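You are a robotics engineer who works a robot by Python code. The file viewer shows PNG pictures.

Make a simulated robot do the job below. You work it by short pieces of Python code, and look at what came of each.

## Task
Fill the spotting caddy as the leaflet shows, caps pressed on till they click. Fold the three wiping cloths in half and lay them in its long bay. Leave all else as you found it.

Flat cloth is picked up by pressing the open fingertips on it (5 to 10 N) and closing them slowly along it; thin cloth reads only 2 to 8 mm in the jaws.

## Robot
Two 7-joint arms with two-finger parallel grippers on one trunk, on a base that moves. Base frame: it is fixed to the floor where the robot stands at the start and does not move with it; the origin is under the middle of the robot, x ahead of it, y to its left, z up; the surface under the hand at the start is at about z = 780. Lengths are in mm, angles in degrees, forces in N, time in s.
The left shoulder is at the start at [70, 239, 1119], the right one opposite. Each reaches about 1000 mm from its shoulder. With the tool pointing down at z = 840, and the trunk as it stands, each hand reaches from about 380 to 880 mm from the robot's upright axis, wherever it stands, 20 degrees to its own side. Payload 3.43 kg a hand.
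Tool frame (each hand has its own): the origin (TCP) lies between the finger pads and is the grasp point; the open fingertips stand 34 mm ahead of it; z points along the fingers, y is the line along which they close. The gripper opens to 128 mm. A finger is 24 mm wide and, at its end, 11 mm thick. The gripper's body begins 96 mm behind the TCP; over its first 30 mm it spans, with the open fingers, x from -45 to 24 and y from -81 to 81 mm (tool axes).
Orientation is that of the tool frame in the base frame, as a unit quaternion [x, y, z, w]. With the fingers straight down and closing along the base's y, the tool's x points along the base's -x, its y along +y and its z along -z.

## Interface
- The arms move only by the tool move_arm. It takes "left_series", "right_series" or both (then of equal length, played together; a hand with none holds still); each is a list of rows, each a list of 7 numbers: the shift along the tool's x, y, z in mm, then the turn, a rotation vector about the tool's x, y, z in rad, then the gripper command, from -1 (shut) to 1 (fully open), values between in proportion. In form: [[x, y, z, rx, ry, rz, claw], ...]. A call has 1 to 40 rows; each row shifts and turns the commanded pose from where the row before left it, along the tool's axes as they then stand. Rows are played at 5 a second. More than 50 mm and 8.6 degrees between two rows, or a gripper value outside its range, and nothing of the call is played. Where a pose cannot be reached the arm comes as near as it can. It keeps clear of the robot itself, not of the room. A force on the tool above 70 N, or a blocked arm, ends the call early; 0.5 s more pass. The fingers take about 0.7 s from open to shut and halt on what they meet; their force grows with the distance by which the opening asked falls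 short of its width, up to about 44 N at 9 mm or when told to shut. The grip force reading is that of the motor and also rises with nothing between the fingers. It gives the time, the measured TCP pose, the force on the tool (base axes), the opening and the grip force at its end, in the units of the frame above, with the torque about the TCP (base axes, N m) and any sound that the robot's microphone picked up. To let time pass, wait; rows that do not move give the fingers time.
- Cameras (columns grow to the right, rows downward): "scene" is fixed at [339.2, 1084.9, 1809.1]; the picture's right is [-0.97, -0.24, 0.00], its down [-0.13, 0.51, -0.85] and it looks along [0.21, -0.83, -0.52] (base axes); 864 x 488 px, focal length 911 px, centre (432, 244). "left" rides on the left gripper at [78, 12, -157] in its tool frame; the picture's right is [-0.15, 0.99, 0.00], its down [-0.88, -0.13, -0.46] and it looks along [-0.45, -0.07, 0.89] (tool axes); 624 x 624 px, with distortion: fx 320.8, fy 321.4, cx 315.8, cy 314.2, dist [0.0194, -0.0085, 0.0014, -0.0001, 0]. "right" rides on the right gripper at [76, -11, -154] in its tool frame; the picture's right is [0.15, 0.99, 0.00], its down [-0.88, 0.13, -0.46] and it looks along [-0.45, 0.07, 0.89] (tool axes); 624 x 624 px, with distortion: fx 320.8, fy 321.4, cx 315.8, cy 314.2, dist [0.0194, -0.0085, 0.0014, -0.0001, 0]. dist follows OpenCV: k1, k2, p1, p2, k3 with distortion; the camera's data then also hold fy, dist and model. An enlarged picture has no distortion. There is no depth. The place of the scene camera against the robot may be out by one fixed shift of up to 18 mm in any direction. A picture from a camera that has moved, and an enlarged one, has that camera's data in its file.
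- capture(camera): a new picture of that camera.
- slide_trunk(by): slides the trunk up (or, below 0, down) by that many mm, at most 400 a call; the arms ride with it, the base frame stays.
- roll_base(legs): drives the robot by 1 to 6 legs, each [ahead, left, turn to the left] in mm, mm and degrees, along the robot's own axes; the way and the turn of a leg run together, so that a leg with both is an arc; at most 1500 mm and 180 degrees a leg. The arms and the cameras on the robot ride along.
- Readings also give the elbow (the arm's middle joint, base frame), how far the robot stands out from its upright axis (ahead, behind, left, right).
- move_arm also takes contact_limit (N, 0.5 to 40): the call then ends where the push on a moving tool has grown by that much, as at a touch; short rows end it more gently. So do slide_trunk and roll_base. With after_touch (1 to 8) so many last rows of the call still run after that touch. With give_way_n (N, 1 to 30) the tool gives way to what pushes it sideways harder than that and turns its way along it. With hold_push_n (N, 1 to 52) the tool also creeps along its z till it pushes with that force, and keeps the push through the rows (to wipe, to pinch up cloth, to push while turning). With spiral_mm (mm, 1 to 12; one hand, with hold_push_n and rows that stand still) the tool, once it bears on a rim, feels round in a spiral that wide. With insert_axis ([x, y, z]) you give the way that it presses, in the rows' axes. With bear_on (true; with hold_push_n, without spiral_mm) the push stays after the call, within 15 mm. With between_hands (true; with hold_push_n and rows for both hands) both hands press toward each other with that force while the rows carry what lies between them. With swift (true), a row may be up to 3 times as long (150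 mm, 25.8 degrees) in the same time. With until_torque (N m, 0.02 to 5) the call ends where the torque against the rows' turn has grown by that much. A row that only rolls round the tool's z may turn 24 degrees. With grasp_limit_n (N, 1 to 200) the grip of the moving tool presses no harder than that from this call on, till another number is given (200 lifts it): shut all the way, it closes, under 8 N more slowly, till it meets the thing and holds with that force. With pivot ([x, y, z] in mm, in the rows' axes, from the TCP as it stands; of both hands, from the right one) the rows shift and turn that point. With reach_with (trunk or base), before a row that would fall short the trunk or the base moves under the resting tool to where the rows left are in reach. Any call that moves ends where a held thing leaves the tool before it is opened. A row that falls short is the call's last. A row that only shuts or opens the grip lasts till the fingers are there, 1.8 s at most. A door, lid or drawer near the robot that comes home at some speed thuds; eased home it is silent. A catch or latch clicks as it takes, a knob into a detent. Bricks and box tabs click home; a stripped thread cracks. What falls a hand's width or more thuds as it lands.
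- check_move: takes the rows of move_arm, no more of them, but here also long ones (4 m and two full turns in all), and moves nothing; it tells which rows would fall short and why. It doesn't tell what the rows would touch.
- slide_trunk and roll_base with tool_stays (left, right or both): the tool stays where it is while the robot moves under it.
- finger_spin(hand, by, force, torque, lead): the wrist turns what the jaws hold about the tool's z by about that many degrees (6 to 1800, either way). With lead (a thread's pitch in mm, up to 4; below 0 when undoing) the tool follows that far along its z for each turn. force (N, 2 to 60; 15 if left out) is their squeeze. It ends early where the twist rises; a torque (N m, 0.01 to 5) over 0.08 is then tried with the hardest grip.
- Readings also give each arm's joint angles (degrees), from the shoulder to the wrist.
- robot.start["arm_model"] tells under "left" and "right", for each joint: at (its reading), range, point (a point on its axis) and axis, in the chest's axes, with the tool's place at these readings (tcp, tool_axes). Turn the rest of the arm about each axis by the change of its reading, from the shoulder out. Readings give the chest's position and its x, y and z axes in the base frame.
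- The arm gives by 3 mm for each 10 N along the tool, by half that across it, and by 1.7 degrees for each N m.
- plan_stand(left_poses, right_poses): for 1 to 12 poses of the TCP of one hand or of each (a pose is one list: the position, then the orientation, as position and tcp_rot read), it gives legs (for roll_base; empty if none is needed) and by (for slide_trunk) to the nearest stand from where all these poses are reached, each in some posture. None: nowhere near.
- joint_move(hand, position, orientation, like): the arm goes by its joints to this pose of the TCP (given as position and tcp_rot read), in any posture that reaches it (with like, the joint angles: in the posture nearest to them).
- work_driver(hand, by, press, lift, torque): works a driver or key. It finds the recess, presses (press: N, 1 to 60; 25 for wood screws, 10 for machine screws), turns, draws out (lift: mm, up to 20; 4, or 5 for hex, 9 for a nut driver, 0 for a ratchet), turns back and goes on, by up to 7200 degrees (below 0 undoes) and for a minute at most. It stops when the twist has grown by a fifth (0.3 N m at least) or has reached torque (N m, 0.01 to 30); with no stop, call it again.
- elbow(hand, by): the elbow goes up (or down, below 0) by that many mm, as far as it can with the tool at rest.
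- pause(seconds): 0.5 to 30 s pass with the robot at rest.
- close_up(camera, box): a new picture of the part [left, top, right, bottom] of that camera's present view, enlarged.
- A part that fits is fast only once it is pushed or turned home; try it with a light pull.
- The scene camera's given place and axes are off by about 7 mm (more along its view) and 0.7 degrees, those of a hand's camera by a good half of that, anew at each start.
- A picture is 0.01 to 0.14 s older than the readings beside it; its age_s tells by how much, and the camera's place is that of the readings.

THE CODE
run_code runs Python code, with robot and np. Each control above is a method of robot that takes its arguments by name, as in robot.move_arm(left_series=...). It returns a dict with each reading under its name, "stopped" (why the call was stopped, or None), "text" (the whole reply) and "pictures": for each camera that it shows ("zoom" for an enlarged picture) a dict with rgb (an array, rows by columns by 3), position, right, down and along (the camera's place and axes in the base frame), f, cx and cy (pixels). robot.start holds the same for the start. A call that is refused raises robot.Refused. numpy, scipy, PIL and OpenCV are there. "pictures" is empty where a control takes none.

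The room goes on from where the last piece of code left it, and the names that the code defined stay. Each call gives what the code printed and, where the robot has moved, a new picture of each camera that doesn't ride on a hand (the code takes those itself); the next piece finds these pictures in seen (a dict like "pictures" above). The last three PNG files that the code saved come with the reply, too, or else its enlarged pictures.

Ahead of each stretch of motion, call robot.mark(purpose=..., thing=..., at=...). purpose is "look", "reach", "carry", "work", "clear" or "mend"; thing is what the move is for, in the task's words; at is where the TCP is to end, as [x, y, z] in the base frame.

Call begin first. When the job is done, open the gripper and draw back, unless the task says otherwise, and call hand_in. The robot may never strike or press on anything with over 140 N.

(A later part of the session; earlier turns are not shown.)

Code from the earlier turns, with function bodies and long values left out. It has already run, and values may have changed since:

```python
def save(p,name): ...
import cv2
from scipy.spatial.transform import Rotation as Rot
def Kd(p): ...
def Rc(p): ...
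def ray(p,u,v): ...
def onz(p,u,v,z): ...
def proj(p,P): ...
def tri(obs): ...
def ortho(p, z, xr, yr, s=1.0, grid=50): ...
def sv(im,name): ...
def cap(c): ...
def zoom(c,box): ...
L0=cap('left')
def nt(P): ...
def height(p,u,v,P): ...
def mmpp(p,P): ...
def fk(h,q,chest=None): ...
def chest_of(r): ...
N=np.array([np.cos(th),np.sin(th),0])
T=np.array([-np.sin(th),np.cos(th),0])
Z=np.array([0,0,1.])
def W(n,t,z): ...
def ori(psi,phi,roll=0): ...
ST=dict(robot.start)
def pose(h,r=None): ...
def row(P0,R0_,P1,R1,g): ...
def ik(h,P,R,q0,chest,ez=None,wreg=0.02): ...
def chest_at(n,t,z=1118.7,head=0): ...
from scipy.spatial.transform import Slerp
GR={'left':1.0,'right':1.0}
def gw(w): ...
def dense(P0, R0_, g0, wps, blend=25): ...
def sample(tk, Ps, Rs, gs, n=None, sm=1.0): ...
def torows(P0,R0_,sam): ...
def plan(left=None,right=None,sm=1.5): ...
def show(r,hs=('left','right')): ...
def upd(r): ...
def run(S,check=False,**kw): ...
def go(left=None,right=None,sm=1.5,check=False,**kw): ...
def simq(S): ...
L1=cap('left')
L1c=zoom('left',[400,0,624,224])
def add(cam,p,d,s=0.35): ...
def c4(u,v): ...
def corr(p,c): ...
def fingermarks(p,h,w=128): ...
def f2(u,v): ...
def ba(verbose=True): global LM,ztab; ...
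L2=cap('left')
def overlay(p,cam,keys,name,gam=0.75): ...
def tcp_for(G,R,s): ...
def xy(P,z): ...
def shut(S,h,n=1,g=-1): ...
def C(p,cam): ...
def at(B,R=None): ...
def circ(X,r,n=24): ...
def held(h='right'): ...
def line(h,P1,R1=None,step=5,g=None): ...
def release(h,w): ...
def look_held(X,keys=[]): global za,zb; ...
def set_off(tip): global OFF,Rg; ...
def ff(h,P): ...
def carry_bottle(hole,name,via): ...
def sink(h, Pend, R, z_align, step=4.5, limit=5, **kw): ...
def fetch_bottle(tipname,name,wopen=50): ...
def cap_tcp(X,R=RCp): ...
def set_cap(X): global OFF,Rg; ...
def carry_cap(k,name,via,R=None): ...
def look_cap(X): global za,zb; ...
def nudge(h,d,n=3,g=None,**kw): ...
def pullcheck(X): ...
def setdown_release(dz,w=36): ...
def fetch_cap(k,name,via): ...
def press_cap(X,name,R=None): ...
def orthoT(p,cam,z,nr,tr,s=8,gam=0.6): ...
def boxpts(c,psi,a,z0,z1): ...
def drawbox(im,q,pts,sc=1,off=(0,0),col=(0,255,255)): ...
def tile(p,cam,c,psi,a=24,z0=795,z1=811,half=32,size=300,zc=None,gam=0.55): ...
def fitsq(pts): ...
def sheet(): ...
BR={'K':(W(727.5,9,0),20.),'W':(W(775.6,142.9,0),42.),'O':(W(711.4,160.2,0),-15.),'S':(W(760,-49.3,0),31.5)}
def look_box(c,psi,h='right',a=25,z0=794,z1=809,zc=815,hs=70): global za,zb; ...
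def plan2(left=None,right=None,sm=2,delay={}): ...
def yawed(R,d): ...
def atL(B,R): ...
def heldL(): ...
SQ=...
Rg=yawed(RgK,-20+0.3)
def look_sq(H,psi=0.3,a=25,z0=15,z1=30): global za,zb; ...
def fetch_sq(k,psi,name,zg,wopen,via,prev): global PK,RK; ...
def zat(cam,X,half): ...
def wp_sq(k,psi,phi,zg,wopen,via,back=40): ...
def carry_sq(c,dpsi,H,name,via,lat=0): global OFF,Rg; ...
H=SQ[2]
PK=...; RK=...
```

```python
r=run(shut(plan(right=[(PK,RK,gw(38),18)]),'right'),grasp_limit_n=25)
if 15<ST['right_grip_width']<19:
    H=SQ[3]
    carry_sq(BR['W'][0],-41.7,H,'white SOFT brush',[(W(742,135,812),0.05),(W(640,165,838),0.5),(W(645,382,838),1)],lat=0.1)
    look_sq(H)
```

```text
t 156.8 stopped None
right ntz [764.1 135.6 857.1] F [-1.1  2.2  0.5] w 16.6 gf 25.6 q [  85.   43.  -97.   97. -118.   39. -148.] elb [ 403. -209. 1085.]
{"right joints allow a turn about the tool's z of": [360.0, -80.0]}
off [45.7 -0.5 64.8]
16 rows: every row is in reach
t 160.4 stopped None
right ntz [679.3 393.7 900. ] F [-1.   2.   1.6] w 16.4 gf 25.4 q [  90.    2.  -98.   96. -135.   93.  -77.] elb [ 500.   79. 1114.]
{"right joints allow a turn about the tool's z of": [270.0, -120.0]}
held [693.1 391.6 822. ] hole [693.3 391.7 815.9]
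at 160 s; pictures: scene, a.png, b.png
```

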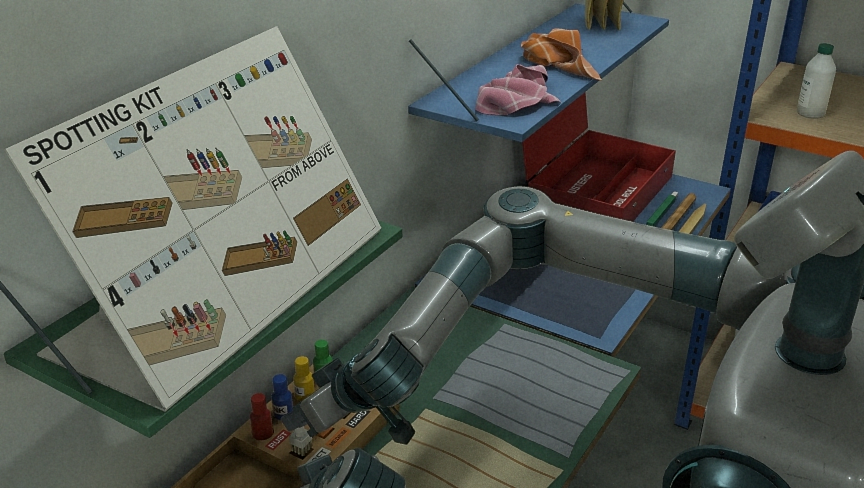

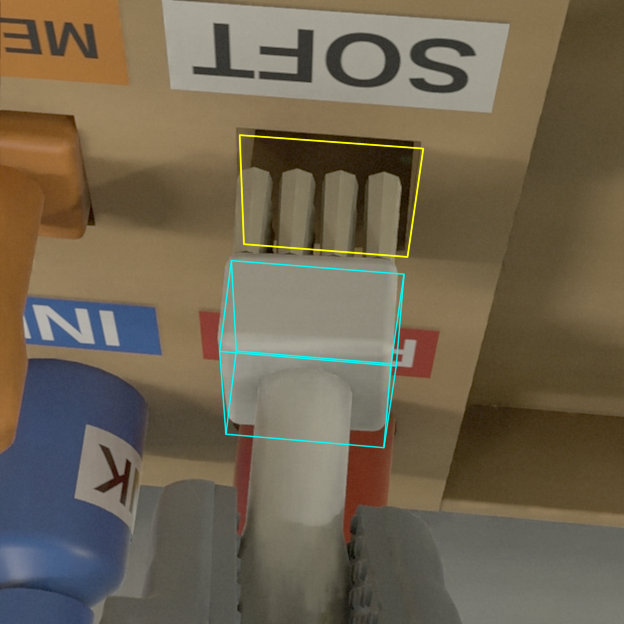

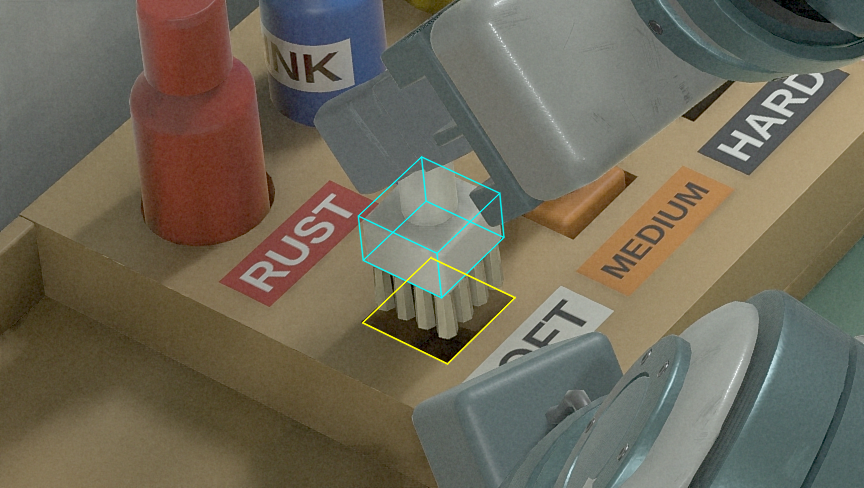

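```python
r=sink('right',at(xy(H,783)+W(0.2,-0.1,0)),Rg,3,step=4,limit=5)
print(nt(held()))
if held()[2]<793:
    P0,R0_=pose('right')
    robot.mark(purpose='clear',thing='white SOFT brush',at=list(P0-45*R0_[:,2]))
    release('right',30)
def gridT(im,nr,tr,s,g=50):
    im=im.copy();ov=im.copy()
    for n in range(int(np.ceil(nr[0]/g))*g,int(nr[1])+1,g):
        r_=int(round((nr[1]-n)*s));cv2.line(ov,(0,r_),(im.shape[1],r_),(255,255,255),1)
    for t in range(int(np.ceil(tr[0]/g))*g,int(tr[1])+1,g):
        c_=int(round((tr[1]-t)*s));cv2.line(ov,(c_,0),(c_,im.shape[0]),(255,255,255),1)
    im=cv2.addWeighted(ov,.3,im,.7,0)
    for n in range(int(np.ceil(nr[0]/g))*g,int(nr[1])+1,g): cv2.putText(im,str(n),(2,int((nr[1]-n)*s)-2),0,.4,(255,255,0),1)
    for t in range(int(np.ceil(tr[0]/g))*g,int(tr[1])+1,g): cv2.putText(im,str(t),(int((tr[1]-t)*s)+2,12),0,.4,(255,255,0),1)
    return im
def top(p,cam,z,nr,tr,s=1.3,gam=0.85): return gridT(orthoT(p,cam,z,nr,tr,s,gam),nr,tr,s)
L6=cap('left')
sv(top(L0,'left',781,(320,680),(-130,770)),'a.png')
sv(np.vstack([top(L1,'left',816,(600,860),(150,770),1.6),top(L6,'left',816,(600,860),(150,770),1.6)]),'b.png')
sv(np.vstack([top(L2,'left',781,(400,680),(-130,770)),top(L6,'left',781,(400,680),(-130,770))]),'c.png')
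print([nt(onz(C(L1c,'left'),u,v,816)) for u,v in [(285,210),(82,432),(272,222),(80,427)]],nt(onz(C(L1c,'left'),307,70,781)),nt(onz(C(L1c,'left'),75,388,789)))
print([nt(onz(C(L0,'left'),u,v,781)) for u,v in [(246,122),(494,173),(415,373),(228,345),(522,174),(435,372)]])
```

```text
t 162.9 stopped stopped in row 10 (right hand): the force on the tool changed by as much as was asked; the commanded pose now lies on the row's line, as far along as the tool got
right ntz [679.8 393.5 868.4] F [-1.1  2.1  2.6] w 16.4 gf 25.7 q [  88.    1. -100.   95. -137.   91.  -75.] elb [ 499.   81. 1095.]
{"right joints allow a turn about the tool's z of": [270.0, -120.0], 'stopped in row 10 (right hand)': "the force on the tool changed by as much as was asked; the commanded pose now lies on the row's line, as far along as the tool got"}
[693.1 391.9 790.3]
t 163.5 stopped None
right ntz [679.5 392.6 868. ] F [-1.1  2.4  1.5] w 30.4 gf 0.1 q [  88.    1. -100.   95. -137.   91.  -75.] elb [ 498.   80. 1095.]
{'left_mean force': [2.78, 1.06, 2.03], 'right_mean force': [-0.46, 2.39, 2.04], "right joints allow a turn about the tool's z of": [270.0, -120.0]}
[array([636.7, 717.4, 816. ]), array([807.2, 720.8, 816. ]), array([643.4, 716.5, 816. ]), array([801.8, 716.2, 816. ])] [607.9 708.6 781. ] [804.6 718.6 789. ]
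[array([353.8, 186. , 781. ]), array([356. , 436.8, 781. ]), array([610.4, 434.8, 781. ]), array([607.1, 180.7, 781. ]), array([352.2, 465.2, 781. ]), array([604.2, 461.2, 781. ])]
at 164 s; pictures: scene, a.png, b.png, c.png
```

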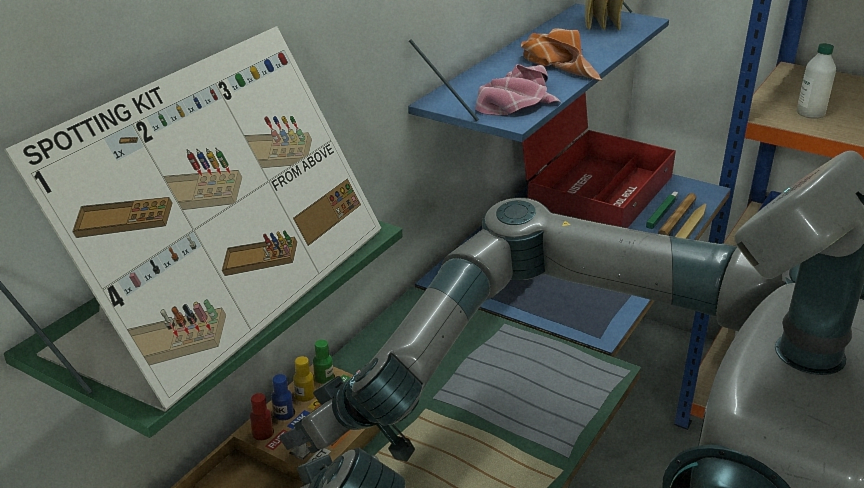

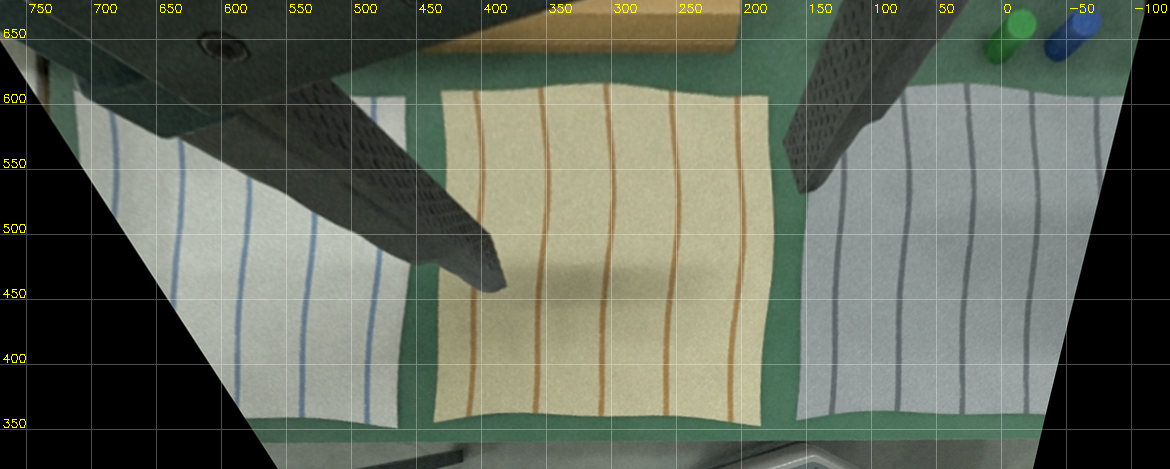

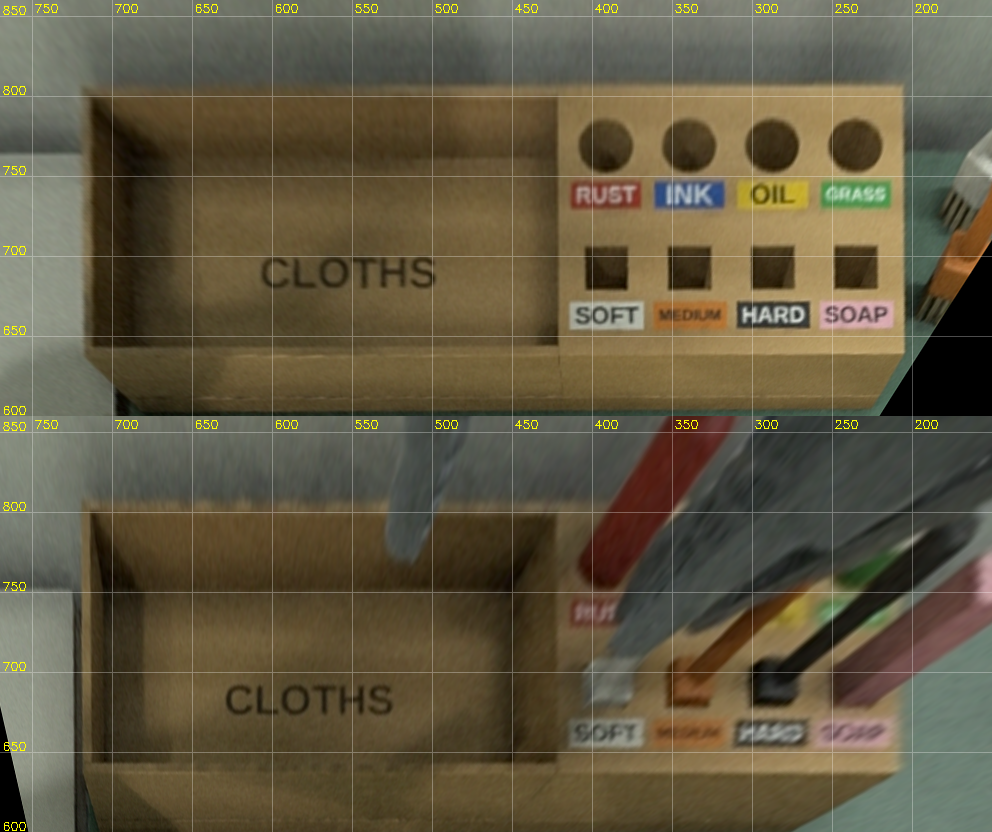

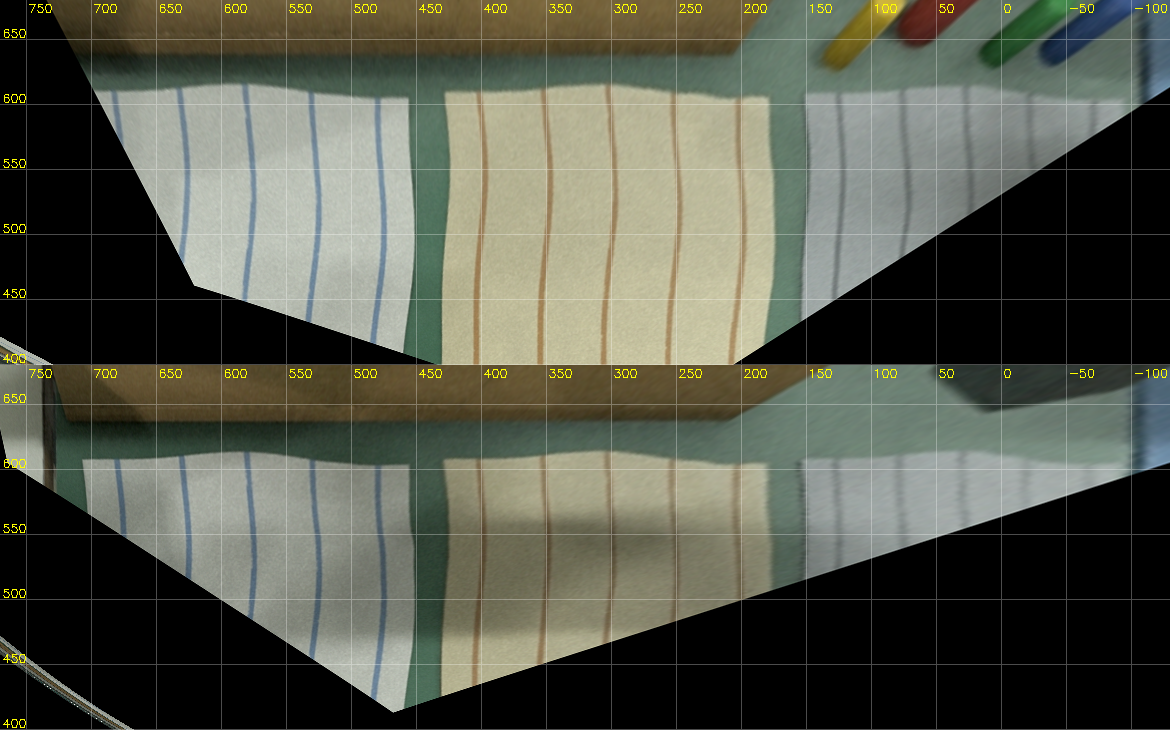

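```python
def oriC(h,phi,lam):
    s=-1 if h=='left' else 1; l=np.radians(lam)
    z=-Z*np.cos(l)+s*T*np.sin(l); x=s*T*np.cos(l)+Z*np.sin(l); R=np.stack([x,np.cross(z,x),z],1)
    return Rot.from_rotvec(-np.radians(phi)*T).as_matrix()@R
LAM=7; HS=102
def wpc(h,n,tc,z,phi,g,v=40,hs=None,lam=None):
    R=oriC(h,phi,LAM if lam is None else lam); s=1 if h=='left' else -1
    return (W(n,tc+s*(hs or HS),z)-34*R[:,2],R,g,v)
def both(lst,**kw): return {h:[wpc(h,*w,**kw) for w in lst] for h in('left','right')}
def longcheck(Wp):
    args={}
    for h,w in Wp.items(): args[h+'_series']=torows(*pose(h),[(p[0],p[1],p[2]) for p in w])
    print(robot.check_move(**args)['text'])
P0,R0_=pose('right')
for lam,hs in [(0,104),(4,104),(7,102),(10,102),(13,100)]:
    Wp=both([(483,306,860,0,0),(483,306,783,0,0)],hs=hs,lam=lam)
    Wp['right']=[(P0-45*R0_[:,2]+8*Z,R0_,0),(W(540,220,920),R0_,0)]+Wp['right']; Wp['left']=[(*pose('left'),0)]*2+Wp['left']
    print(lam,hs,end=' ');longcheck(Wp)
```

```text
0 104 every row is in reach
4 104 every row is in reach
7 102 every row is in reach
10 102 every row is in reach
13 100 every row is in reach
at 164 s; pictures: scene
```

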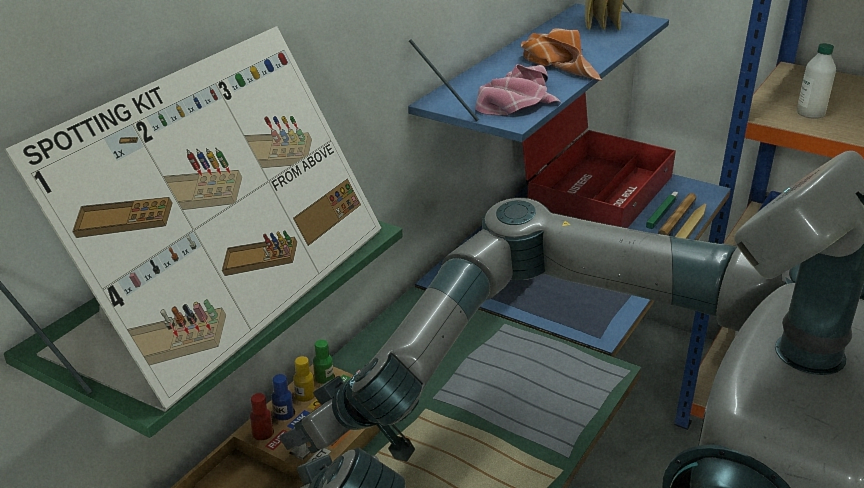

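```python
P,R=pose('right')
zz=zat('scene',P+R@np.array([60,-10,-165]),45)
im=np.clip((np.asarray(zz['rgb'])/255.)**0.6*255,0,255).astype(np.uint8).copy();q=C(zz,'scene')
cr=C(cap('right'),'right'); cp=R.T@(np.array(cr['position'])-P);print('true lens in tool',cp)
cl=C(cap('left'),'left'); PL_,RL_=pose('left');print('left lens',RL_.T@(np.array(cl['position'])-PL_))
ax=Rc(cr)
pts=np.array([cr['position']+ax[2]*d+21*(sx*ax[0]+sy*ax[1]) for d in(0,-23) for sx,sy in((1,1),(1,-1),(-1,-1),(-1,1))])
drawbox(im,q,pts);print((pts-P)@R)
for x in (90,100,110,120):
    uv=proj(q,[P+R@np.array([x,-11,-200]),P+R@np.array([x,-11,-140])]).astype(int);cv2.line(im,tuple(uv[0]),tuple(uv[1]),(255,255,0),1)
sv(im,'a.png')
```

```text
true lens in tool [  83.7  -19.6 -164.9]
left lens [  82.7   14.8 -164.2]
[[  68.3    4.  -174.5]
 [ 105.3   -1.5 -155.5]
 [  99.1  -43.1 -155.3]
 [  62.1  -37.6 -174.4]
 [  78.6    2.4 -195. ]
 [ 115.6   -3.2 -176. ]
 [ 109.4  -44.7 -175.8]
 [  72.4  -39.2 -194.9]]
at 164 s; pictures: a.png
```

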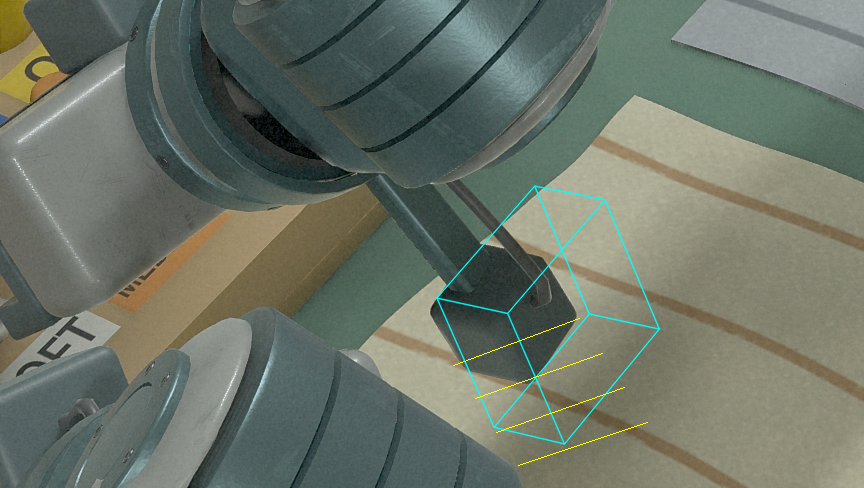

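```python
LAM=5; HS=104; WO=56
Wp=both([(483,304,835,0,gw(WO),36)])
P0,R0_=pose('right')
Rm=Slerp([0,1],Rot.from_matrix(np.array([R0_,Wp['right'][0][1]])))(0.35).as_matrix()
Wp['right']=[(P0-45*R0_[:,2]+8*Z,R0_,gw(30),25),(W(560,250,915),Rm,gw(WO),40)]+Wp['right']
S=plan2(**Wp,delay={'left':5})
robot.mark(purpose='reach',thing='yellow wiping cloth',at=list(Wp['right'][-1][0]))
def gap(S):
    def pts(P,R): return np.array([P+R@np.array(v) for v in [(0,0,30),(0,0,-40),(-10,55,-110),(-10,-55,-110),(0,0,-170),(0,0,-235),(84,0,-165)]])
    rad=np.array([30,35,45,45,45,55,22]); m=[]
    for a,b in zip(S['left'],S['right']):
        A,B=pts(*a[:2]),pts(*b[:2]); m.append((np.linalg.norm(A[:,None]-B[None],axis=2)-rad[:,None]-rad[None]).min())
    return np.round(m)
print(gap(S)); c=run(S,check=True); simq(S)
```

```text
[ 36.  33.  36.  52.  78. 102. 114. 116. 110. 100.  92.  88.  87.  88.  92. 100. 106. 100.  83.  68.  55.  44.  36.  32.  31.]
25 rows: every row is in reach
left 0 [  87.   71.  -87.  141. -126.   60. -126.] 0.0 elb [ 246.  937. 1108.] wr [ 392.  632. 1114.]
left 4 [  87.   71.  -87.  141. -126.   60. -126.] 0.0 elb [ 246.  937. 1108.] wr [ 392.  632. 1114.]
left 8 [  87.   62.  -86.  143. -127.   76.  -99.] 0.0 elb [ 305.  904. 1104.] wr [ 389.  577. 1117.]
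left 12 [  86.   50.  -84.  140. -119.   91.  -68.] 0.0 elb [ 374.  849. 1099.] wr [ 403.  513. 1122.]
left 16 [  84.   42.  -82.  134. -109.   97.  -42.] 0.0 elb [ 415.  802. 1087.] wr [ 431.  466. 1123.]
left 20 [  81.   37.  -79.  128. -100.   98.  -19.] 0.0 elb [ 433.  772. 1066.] wr [ 462.  439. 1116.]
left 24 [ 78.  35. -77. 124. -95.  95.  -2.] 0.0 elb [ 436.  761. 1046.] wr [ 483.  432. 1104.]
right 0 [  88.    2.  -99.   95. -137.   91.  -75.] 0.0 elb [ 499.   82. 1097.] wr [ 511.  416. 1040.]
right 4 [  89.    8.  -93.  108. -128.  103.  -63.] 0.0 elb [ 499.   38. 1110.] wr [ 469.  374. 1094.]
right 8 [  85.   20.  -83.  120. -115.  110.  -41.] 0.0 elb [ 483.  -51. 1083.] wr [ 457.  283. 1122.]
right 12 [  78.   25.  -75.  121. -105.  109.  -21.] 0.0 elb [ 465.  -89. 1044.] wr [ 475.  240. 1121.]
right 16 [ 71.  32. -69. 123. -98. 103.  -5.] 0.0 elb [ 433. -139. 1008.] wr [ 483.  181. 1106.]
right 20 [ 71.  33. -68. 123. -97. 103.  -4.] 0.0 elb [ 430. -143. 1006.] wr [ 483.  176. 1104.]
right 24 [ 71.  33. -68. 123. -97. 103.  -4.] 0.0 elb [ 430. -143. 1006.] wr [ 483.  176. 1104.]
at 164 s; pictures: scene
```

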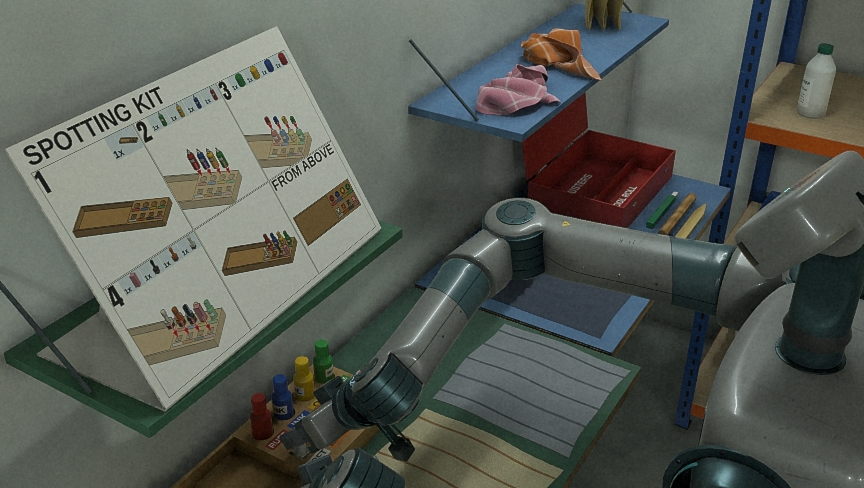

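```python
S=plan2(**Wp,delay={'left':2});print(gap(S).min())
r=run(S)
La=cap('left');Ra=cap('right')
sv(np.hstack([np.asarray(La['rgb']),np.asarray(Ra['rgb'])]).astype(np.uint8),'a.png')
sv(np.hstack([top(La,'left',781,(320,680),(250,800),1.2),top(Ra,'right',781,(320,680),(-130,360),1.2)]),'b.png')
for h in('left','right'): print(h,np.degrees(Rot.from_matrix(pose(h)[1]@oriC(h,0,LAM).T).as_rotvec()@np.array([N,T,Z]).T).round(2))
```

```text
31.0
t 168.7 stopped None
left ntz [483.1 410.3 868.5] F [ 0.2  0.5 -0.1] w 56.7 gf 0.1 q [ 78.  35. -76. 124. -95.  96.  -2.] elb [ 435.  759. 1044.]
right ntz [484.  196.1 868.8] F [ 0.5 -0.  -0.2] w 56.5 gf 0.0 q [ 82.  35. -82. 124. -93.  91.  -2.] elb [ 436. -159. 1072.]
{"left joints allow a turn about the tool's z of": [170.0, -170.0], "right joints allow a turn about the tool's z of": [170.0, -170.0]}
left [0.2 0.2 0.1]
right [ 0.2 -0.1  0.1]
at 169 s; pictures: scene, a.png, b.png
```

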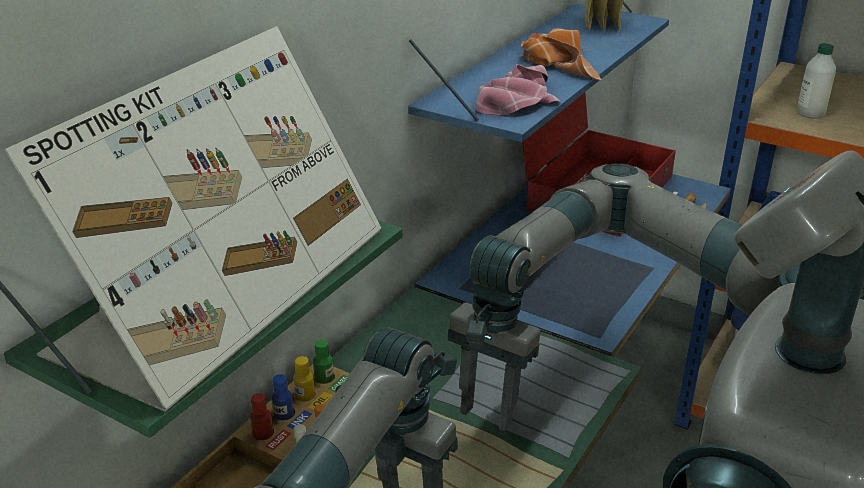

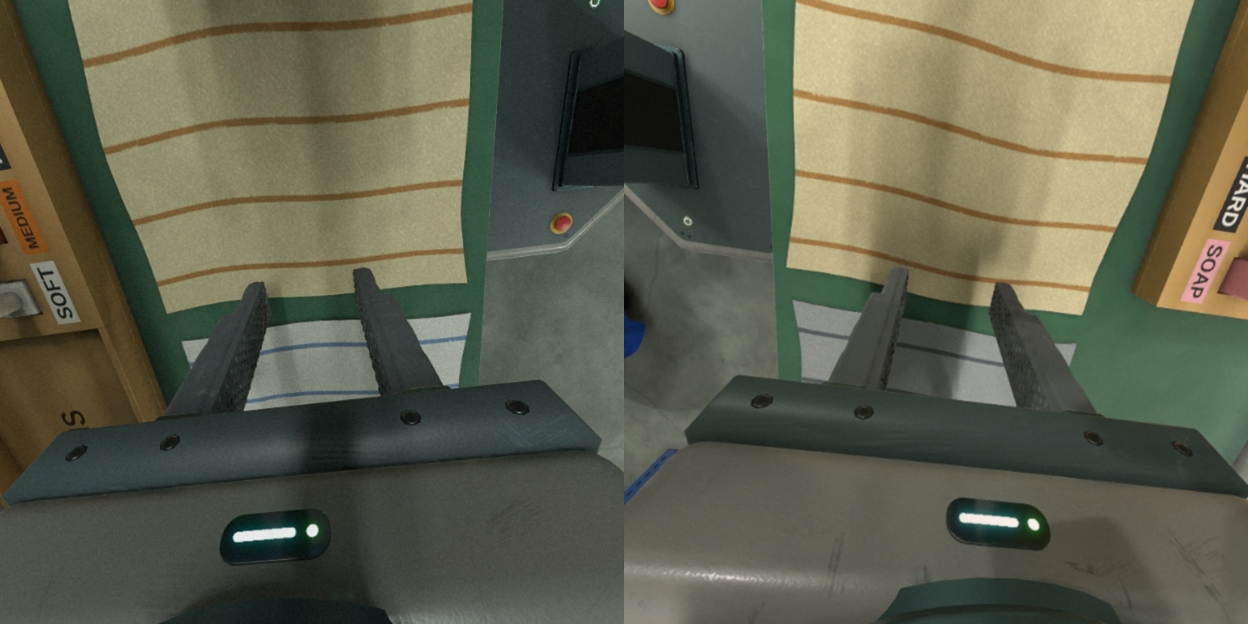

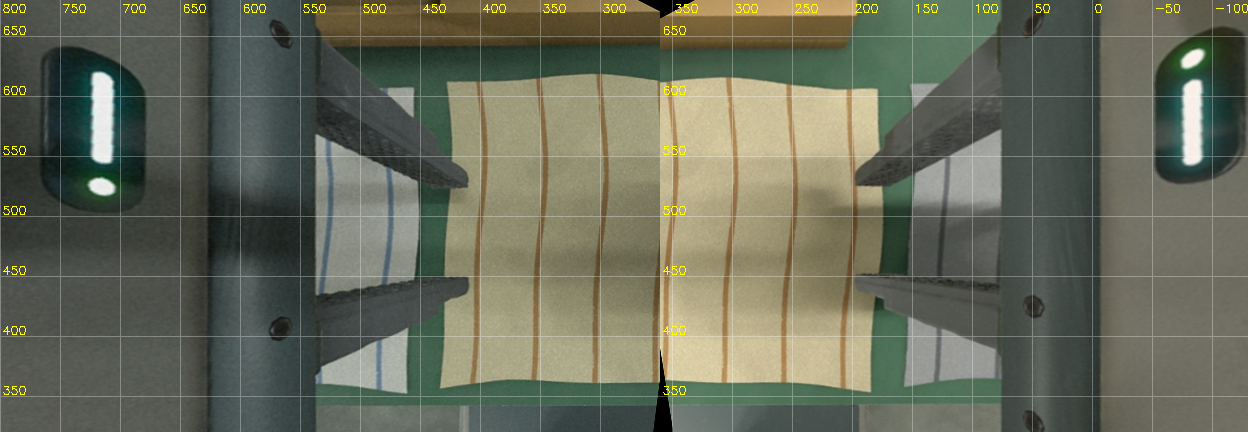

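```python
def pinch_pose(nL,nR,tc,z): return {'left':[wpc('left',nL,tc,z,0,gw(WO),18)],'right':[wpc('right',nR,tc,z,0,gw(WO),18)]}
go(**pinch_pose(485,482,302,785),sm=1.5)
robot.mark(purpose='work',thing='yellow wiping cloth',at=list(pose('right')[0]-4*Z))
def still(gs,**kw):
    r=upd(robot.move_arm(left_series=[[0,0,0,0,0,0,g] for g in gs],right_series=[[0,0,0,0,0,0,g] for g in gs],**kw))
    GR['left']=GR['right']=gs[-1]; show(r); return r
def handpics(name='a.png',box=None):
    global La,Ra
    La=zoom('left',box) if box else cap('left');Ra=zoom('right',box) if box else cap('right')
    sv(np.hstack([np.asarray(La['rgb']),np.asarray(Ra['rgb'])]).astype(np.uint8),name)
def tips(h): P,R=pose(h); return nt(P+34*R[:,2])
r=still([gw(WO)]*4+[gw(w) for w in (49,42,35,28,21,14,7,0,0,0)],hold_push_n=8,grasp_limit_n=200)
print(r['text']); print(tips('left'),tips('right'))
handpics('a.png');handpics('b.png',[220,190,410,380])
```

```text
t 170.4 stopped None
left ntz [485.1 410.  818.9] F [0.9 0.8 0.5] w 56.7 gf 0.0 q [  73.   36.  -79.  124. -101.   93.   -4.] elb [ 427.  762. 1014.]
right ntz [481.7 194.8 818.6] F [ 0.6 -0.1 -0.2] w 56.5 gf 0.1 q [ 79.  35. -86. 124. -99.  88.  -3.] elb [ 431. -162. 1045.]
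{"left joints allow a turn about the tool's z of": [170.0, -180.0], "right joints allow a turn about the tool's z of": [180.0, -170.0]}
t 179.6 stopped None
left ntz [484.8 408.9 817.4] F [1.2 0.3 7.5] w 3.6 gf 15.8 q [  73.   36.  -79.  124. -102.   93.   -4.] elb [ 427.  761. 1012.]
right ntz [482.6 195.7 816.4] F [ 3.1 -0.5  8.2] w 3.2 gf 39.0 q [  78.   35.  -86.  123. -100.   87.   -2.] elb [ 430. -161. 1043.]
{'left_mean force': [1.15, 0.2, 7.76], 'right_mean force': [1.33, -0.84, 7.83], "left joints allow a turn about the tool's z of": [170.0, -180.0], "right joints allow a turn about the tool's z of": [180.0, -170.0]}
time_s: 179.6
left_position: [586.2, 242.1, 817.4]
left_tcp_rot: [-0.59, 0.806, -0.029, -0.033]
left_force: [1.2, -0.1, 7.5]
left_mean force: [1.15, 0.2, 7.76]
left_wrist_torque: [0.0, 0.11, -0.01]
left_grip_width: 3.6
left_grasp_force: 15.8
left_joint angles: [72.6, 35.5, -79.0, 123.8, -101.8, 93.3, -3.5]
left_elbow: [638.0, 595.0, 1012.0]
right_position: [519.2, 39.7, 816.4]
right_tcp_rot: [0.807, 0.589, 0.039, -0.025]
right_force: [2.8, -1.4, 8.2]
right_mean force: [1.33, -0.84, 7.83]
right_wrist_torque: [0.04, -0.01, -0.03]
right_grip_width: 3.2
right_grasp_force: 39.0
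right_joint angles: [78.3, 35.1, -86.3, 123.4, -99.9, 87.4, -2.5]
right_elbow: [361.0, -284.0, 1043.0]
left joints allow a turn about the tool's z of: [170.0, -180.0]
right joints allow a turn about the tool's z of: [180.0, -170.0]
trunk travel left (down, up): [-597.0, 343.0]
robot x, y, heading: [92.2, 284.6, -18.0]
stands out: [550.0, 300.0, 540.0, 530.0]
chest position: [96.4, 285.0, 1115.4]
chest axes: [[0.9509, -0.3094, -0.0034], [0.3094, 0.9509, 0.0001], [0.0032, -0.0011, 1.0]]
[485.1 405.9 783.5] [482.7 198.8 782.5]
at 180 s; pictures: scene, a.png, b.png
```

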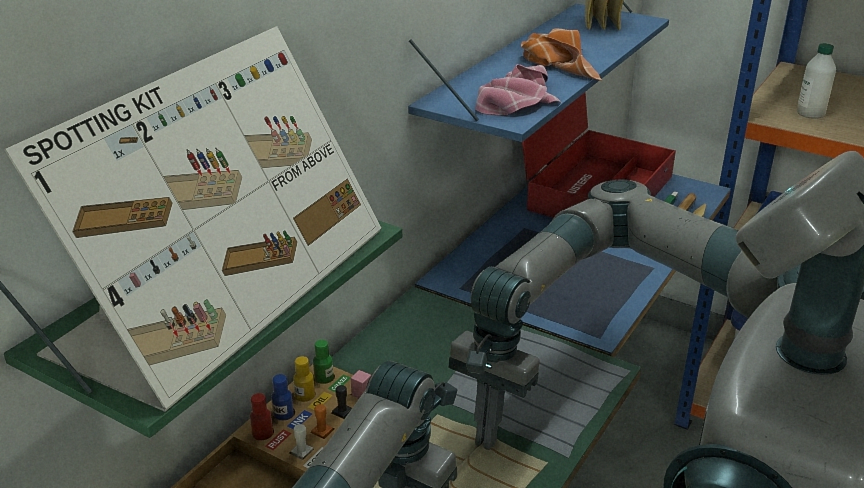

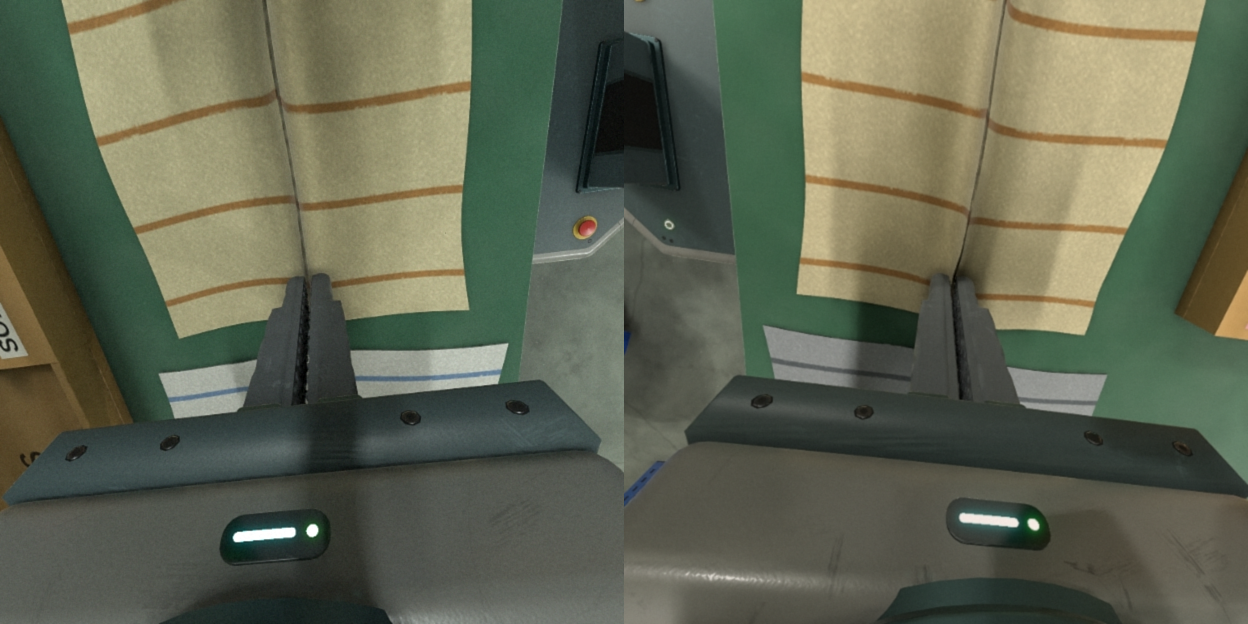

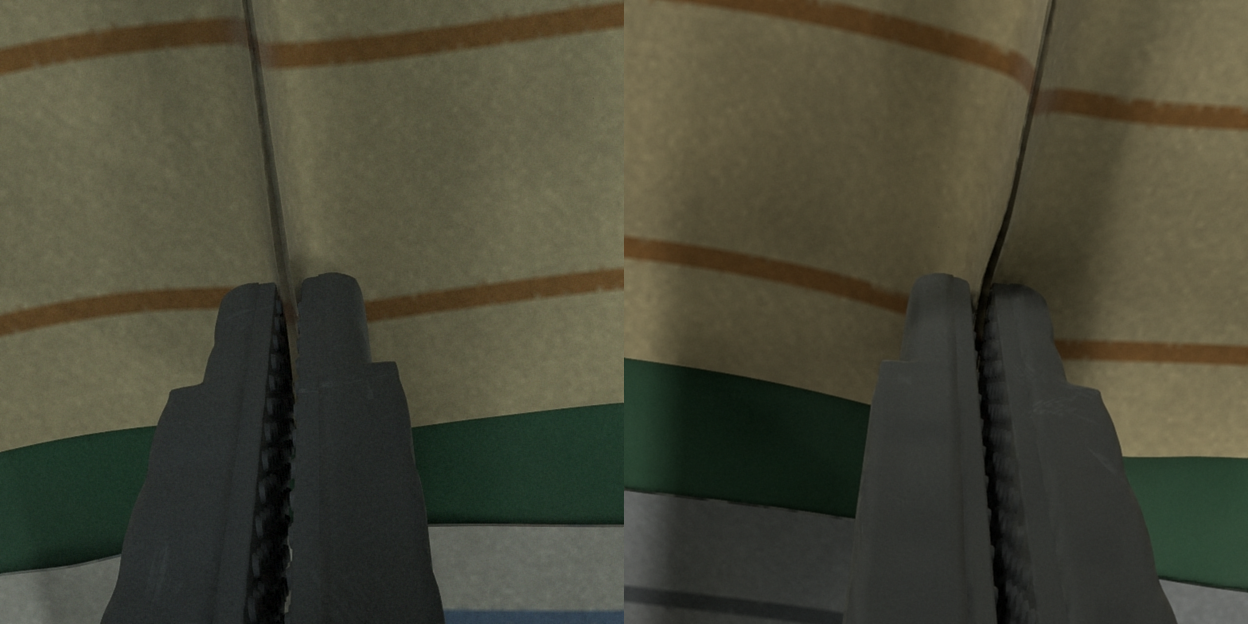

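```python
La=cap('left');Ra=cap('right')
sv(np.hstack([top(La,'left',781,(350,620),(280,480),2.5),top(Ra,'right',781,(350,620),(130,330),2.5)]),'b.png')
TB=568
path=[(486,302,850,8,-1,22),(505,330,915,22,-1,30),(560,545,935,45,-1,40),(660,TB,935,52,-1,35),(788,TB,903,52,-1,28)]
S=plan(**both(path),sm=2);print(gap(S).min());run(S,check=True);simq(S)
```

```text
31.0
21 rows: every row is in reach
left 0 [  73.   35.  -79.  124. -102.   94.   -4.] 0.0 elb [ 428.  761. 1014.] wr [ 480.  430. 1058.]
left 4 [  81.   37.  -75.  133. -103.   98.    3.] 0.0 elb [ 432.  771. 1065.] wr [ 432.  440. 1135.]
left 8 [  81.   57.  -72.  143. -115.   92.   -8.] 0.0 elb [ 335.  880. 1087.] wr [ 387.  552. 1151.]
left 12 [  75.   78.  -72.  138. -129.   67.  -26.] 0.0 elb [ 195.  952. 1092.] wr [ 392.  678. 1119.]
left 16 [  73.   69.  -73.  119. -135.   57.  -32.] 0.0 elb [ 253.  928. 1070.] wr [ 498.  696. 1088.]
left 20 [  73.   61.  -75.  104. -133.   52.  -39.] 0.0 elb [ 305.  897. 1056.] wr [ 576.  696. 1069.]
right 0 [  79.   35.  -86.  123. -100.   87.   -3.] 0.0 elb [ 431. -161. 1046.] wr [ 478.  174. 1057.]
right 4 [  87.   34.  -83.  131. -102.   92.    6.] 0.0 elb [ 442. -152. 1099.] wr [ 432.  185. 1135.]
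right 8 [  92.   16.  -86.  129. -117.   99.   19.] 0.0 elb [ 490.  -26. 1134.] wr [ 387.  296. 1151.]
right 12 [  94.   -1.  -93.  113. -133.   99.   20.] 0.0 elb [ 497.  103. 1144.] wr [ 392.  423. 1119.]
right 16 [  93.   -2.  -97.   94. -140.   85.   10.] 0.0 elb [ 497.  105. 1132.] wr [ 497.  440. 1088.]
right 20 [  91.   -3.  -98.   79. -141.   73.    2.] 0.0 elb [ 496.  115. 1116.] wr [ 576.  440. 1069.]
at 180 s; pictures: scene, b.png
```

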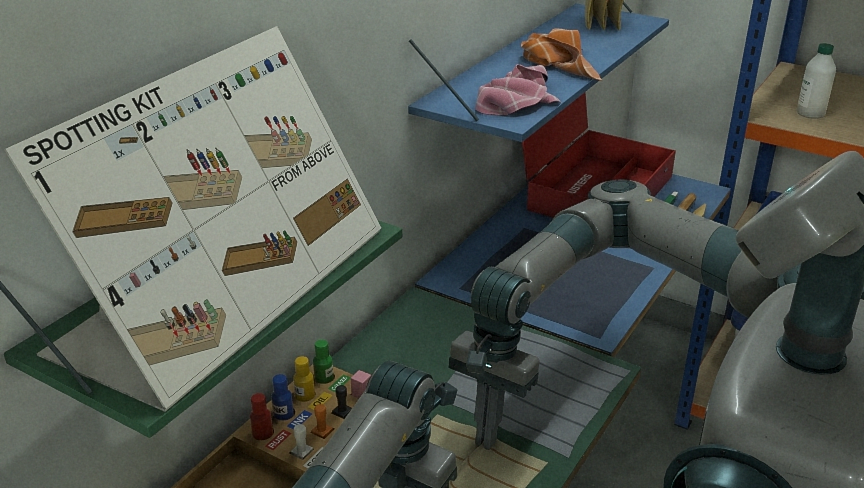

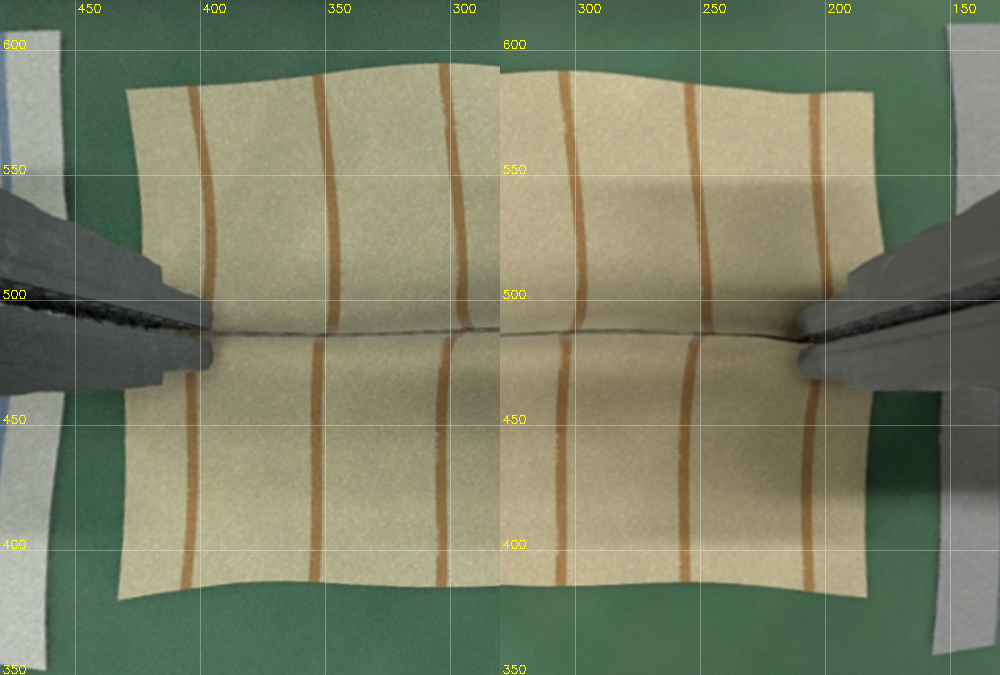

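```python
path=[(486,302,850,6,-1,20),(500,315,915,20,-1,26),(555,545,935,44,-1,34),(660,TB,935,52,-1,30)]
Wp=both(path,hs=103.5)
robot.mark(purpose='carry',thing='yellow wiping cloth',at=list(wpc('right',688,TB,808,40,-1)[0]))
r=go(**Wp,sm=2);print(tips('left'),tips('right'))
handpics('a.png')
```

```text
t 184.6 stopped None
left ntz [634.6 674.6 951.5] F [2.3 0.  1.6] w 3.4 gf 15.7 q [  70.   74.  -70.  128. -135.   61.  -29.] elb [ 219.  942. 1077.]
right ntz [632.7 463.2 949.8] F [-1.   2.7  1.1] w 3.1 gf 39.0 q [  96.   -3.  -99.  103. -137.   90.   16.] elb [ 495.  111. 1156.]
{"left joints allow a turn about the tool's z of": [150.0, -270.0], "right joints allow a turn about the tool's z of": [180.0, -170.0]}
[661.3 671.6 930.6] [659.2 466.2 928.7]
at 185 s; pictures: scene, a.png
```

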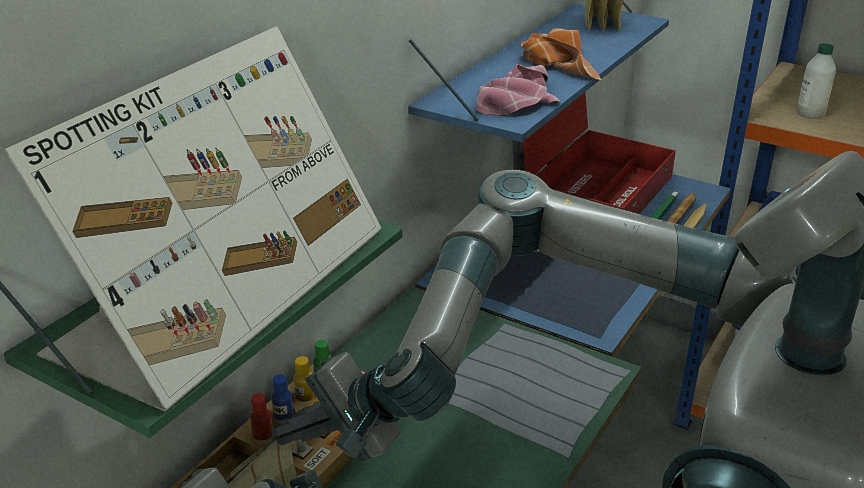

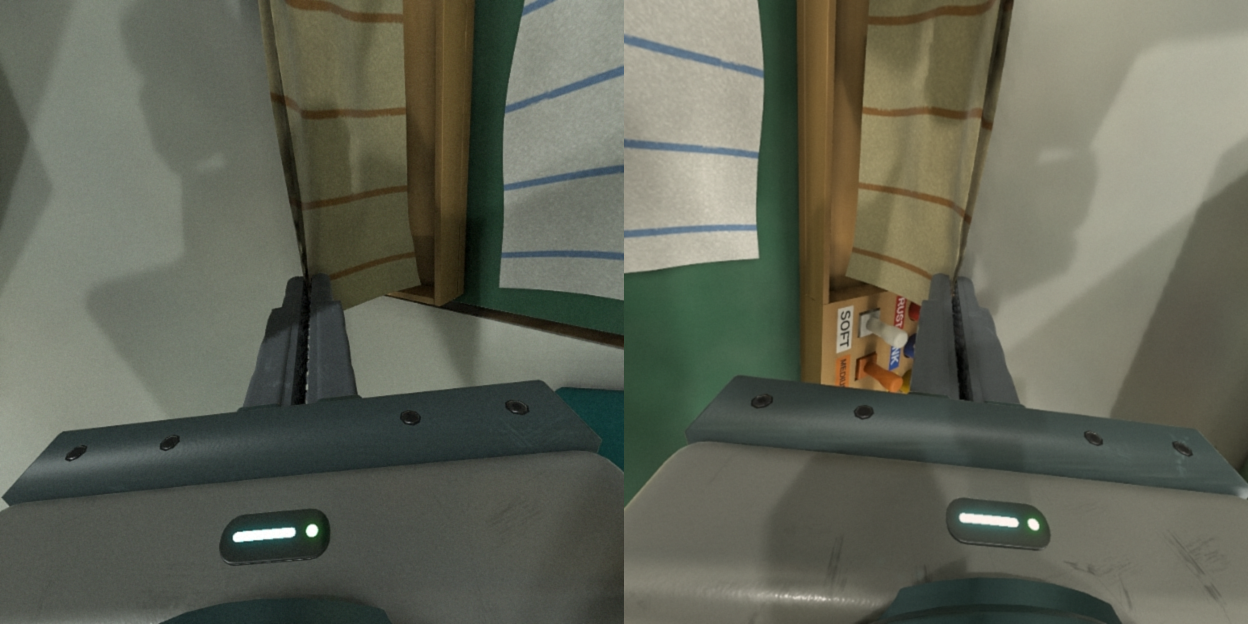

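```python
Lc,Rc_=C(La,'left'),C(Ra,'right')
for a,b in [((408,188),(243,20)),((406,111),(238,109)),((403,20),(233,185))]:
    X_,e=tri([(Lc,*a),(Rc_,*b)]);print(nt(X_),e)
for z in (820,830,840): print(z,nt(onz(Lc,422,282,z)),nt(onz(Rc_,221,277,z)),nt(onz(Lc,406,111,z)))
zz=zoom('scene',[215,400,359,488]);im=np.clip((np.asarray(zz['rgb'])/255.)**0.6*255,0,255).astype(np.uint8);sv(im,'b.png')
```

```text
[652.6 618.5 837.3] [0.0, 0.0]
[651.2 570.  839. ] [0.2, 0.2]
[650.8 521.8 839.5] [0.8, 0.8]
820 [653.8 695.7 820. ] [658.  445.3 820. ] [666.1 566.5 820. ]
830 [646.7 691.8 830. ] [650.3 449.2 830. ] [658.4 568.3 830. ]
840 [639.5 687.9 840. ] [642.5 453.1 840. ] [650.7 570.1 840. ]
at 185 s; pictures: b.png
```

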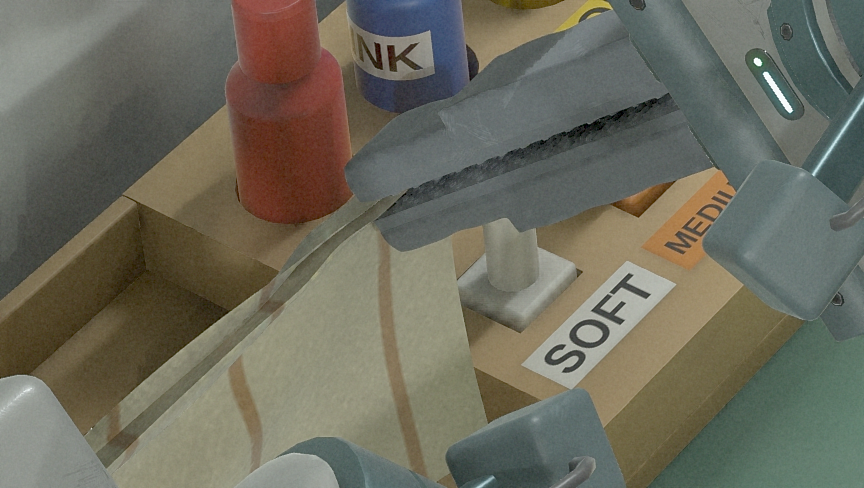

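```python
TB=567
lay=[(715,TB,925,52,-1,30),(791,TB,901,52,-1,24),(786,TB,892,52,-1,12),(732,TB,840,47,-1,18),(690,TB,808,40,-1,15)]
S=plan(**both(lay,hs=103),sm=1.3);c=run(S,check=True)
if 'every row' in c['text']:
    r=run(S);print(tips('left'),tips('right'))
    handpics('a.png')
    zz=zoom('scene',[185,400,329,488]);im=np.clip((np.asarray(zz['rgb'])/255.)**0.6*255,0,255).astype(np.uint8);sv(im,'b.png')
    sv(np.hstack([top(La,'left',793,(620,830),(540,740),2.5),top(Ra,'right',793,(620,830),(400,600),2.5)]),'c.png')
```

```text
15 rows: every row is in reach
t 188.7 stopped None
left ntz [668.6 672.3 833.8] F [2.5 0.5 1.3] w 3.4 gf 15.0 q [  66.   66.  -76.  114. -131.   57.  -35.] elb [ 264.  918. 1044.]
right ntz [668.9 461.3 834.5] F [-0.1  2.   1.1] w 3.1 gf 39.6 q [  87.   -2. -102.   90. -135.   78.   10.] elb [ 495.  109. 1087.]
{"left joints allow a turn about the tool's z of": [170.0, -270.0], "right joints allow a turn about the tool's z of": [190.0, -200.0]}
[690.3 669.3 807.7] [690.7 464.1 808.6]
at 189 s; pictures: scene, a.png, b.png, c.png
```

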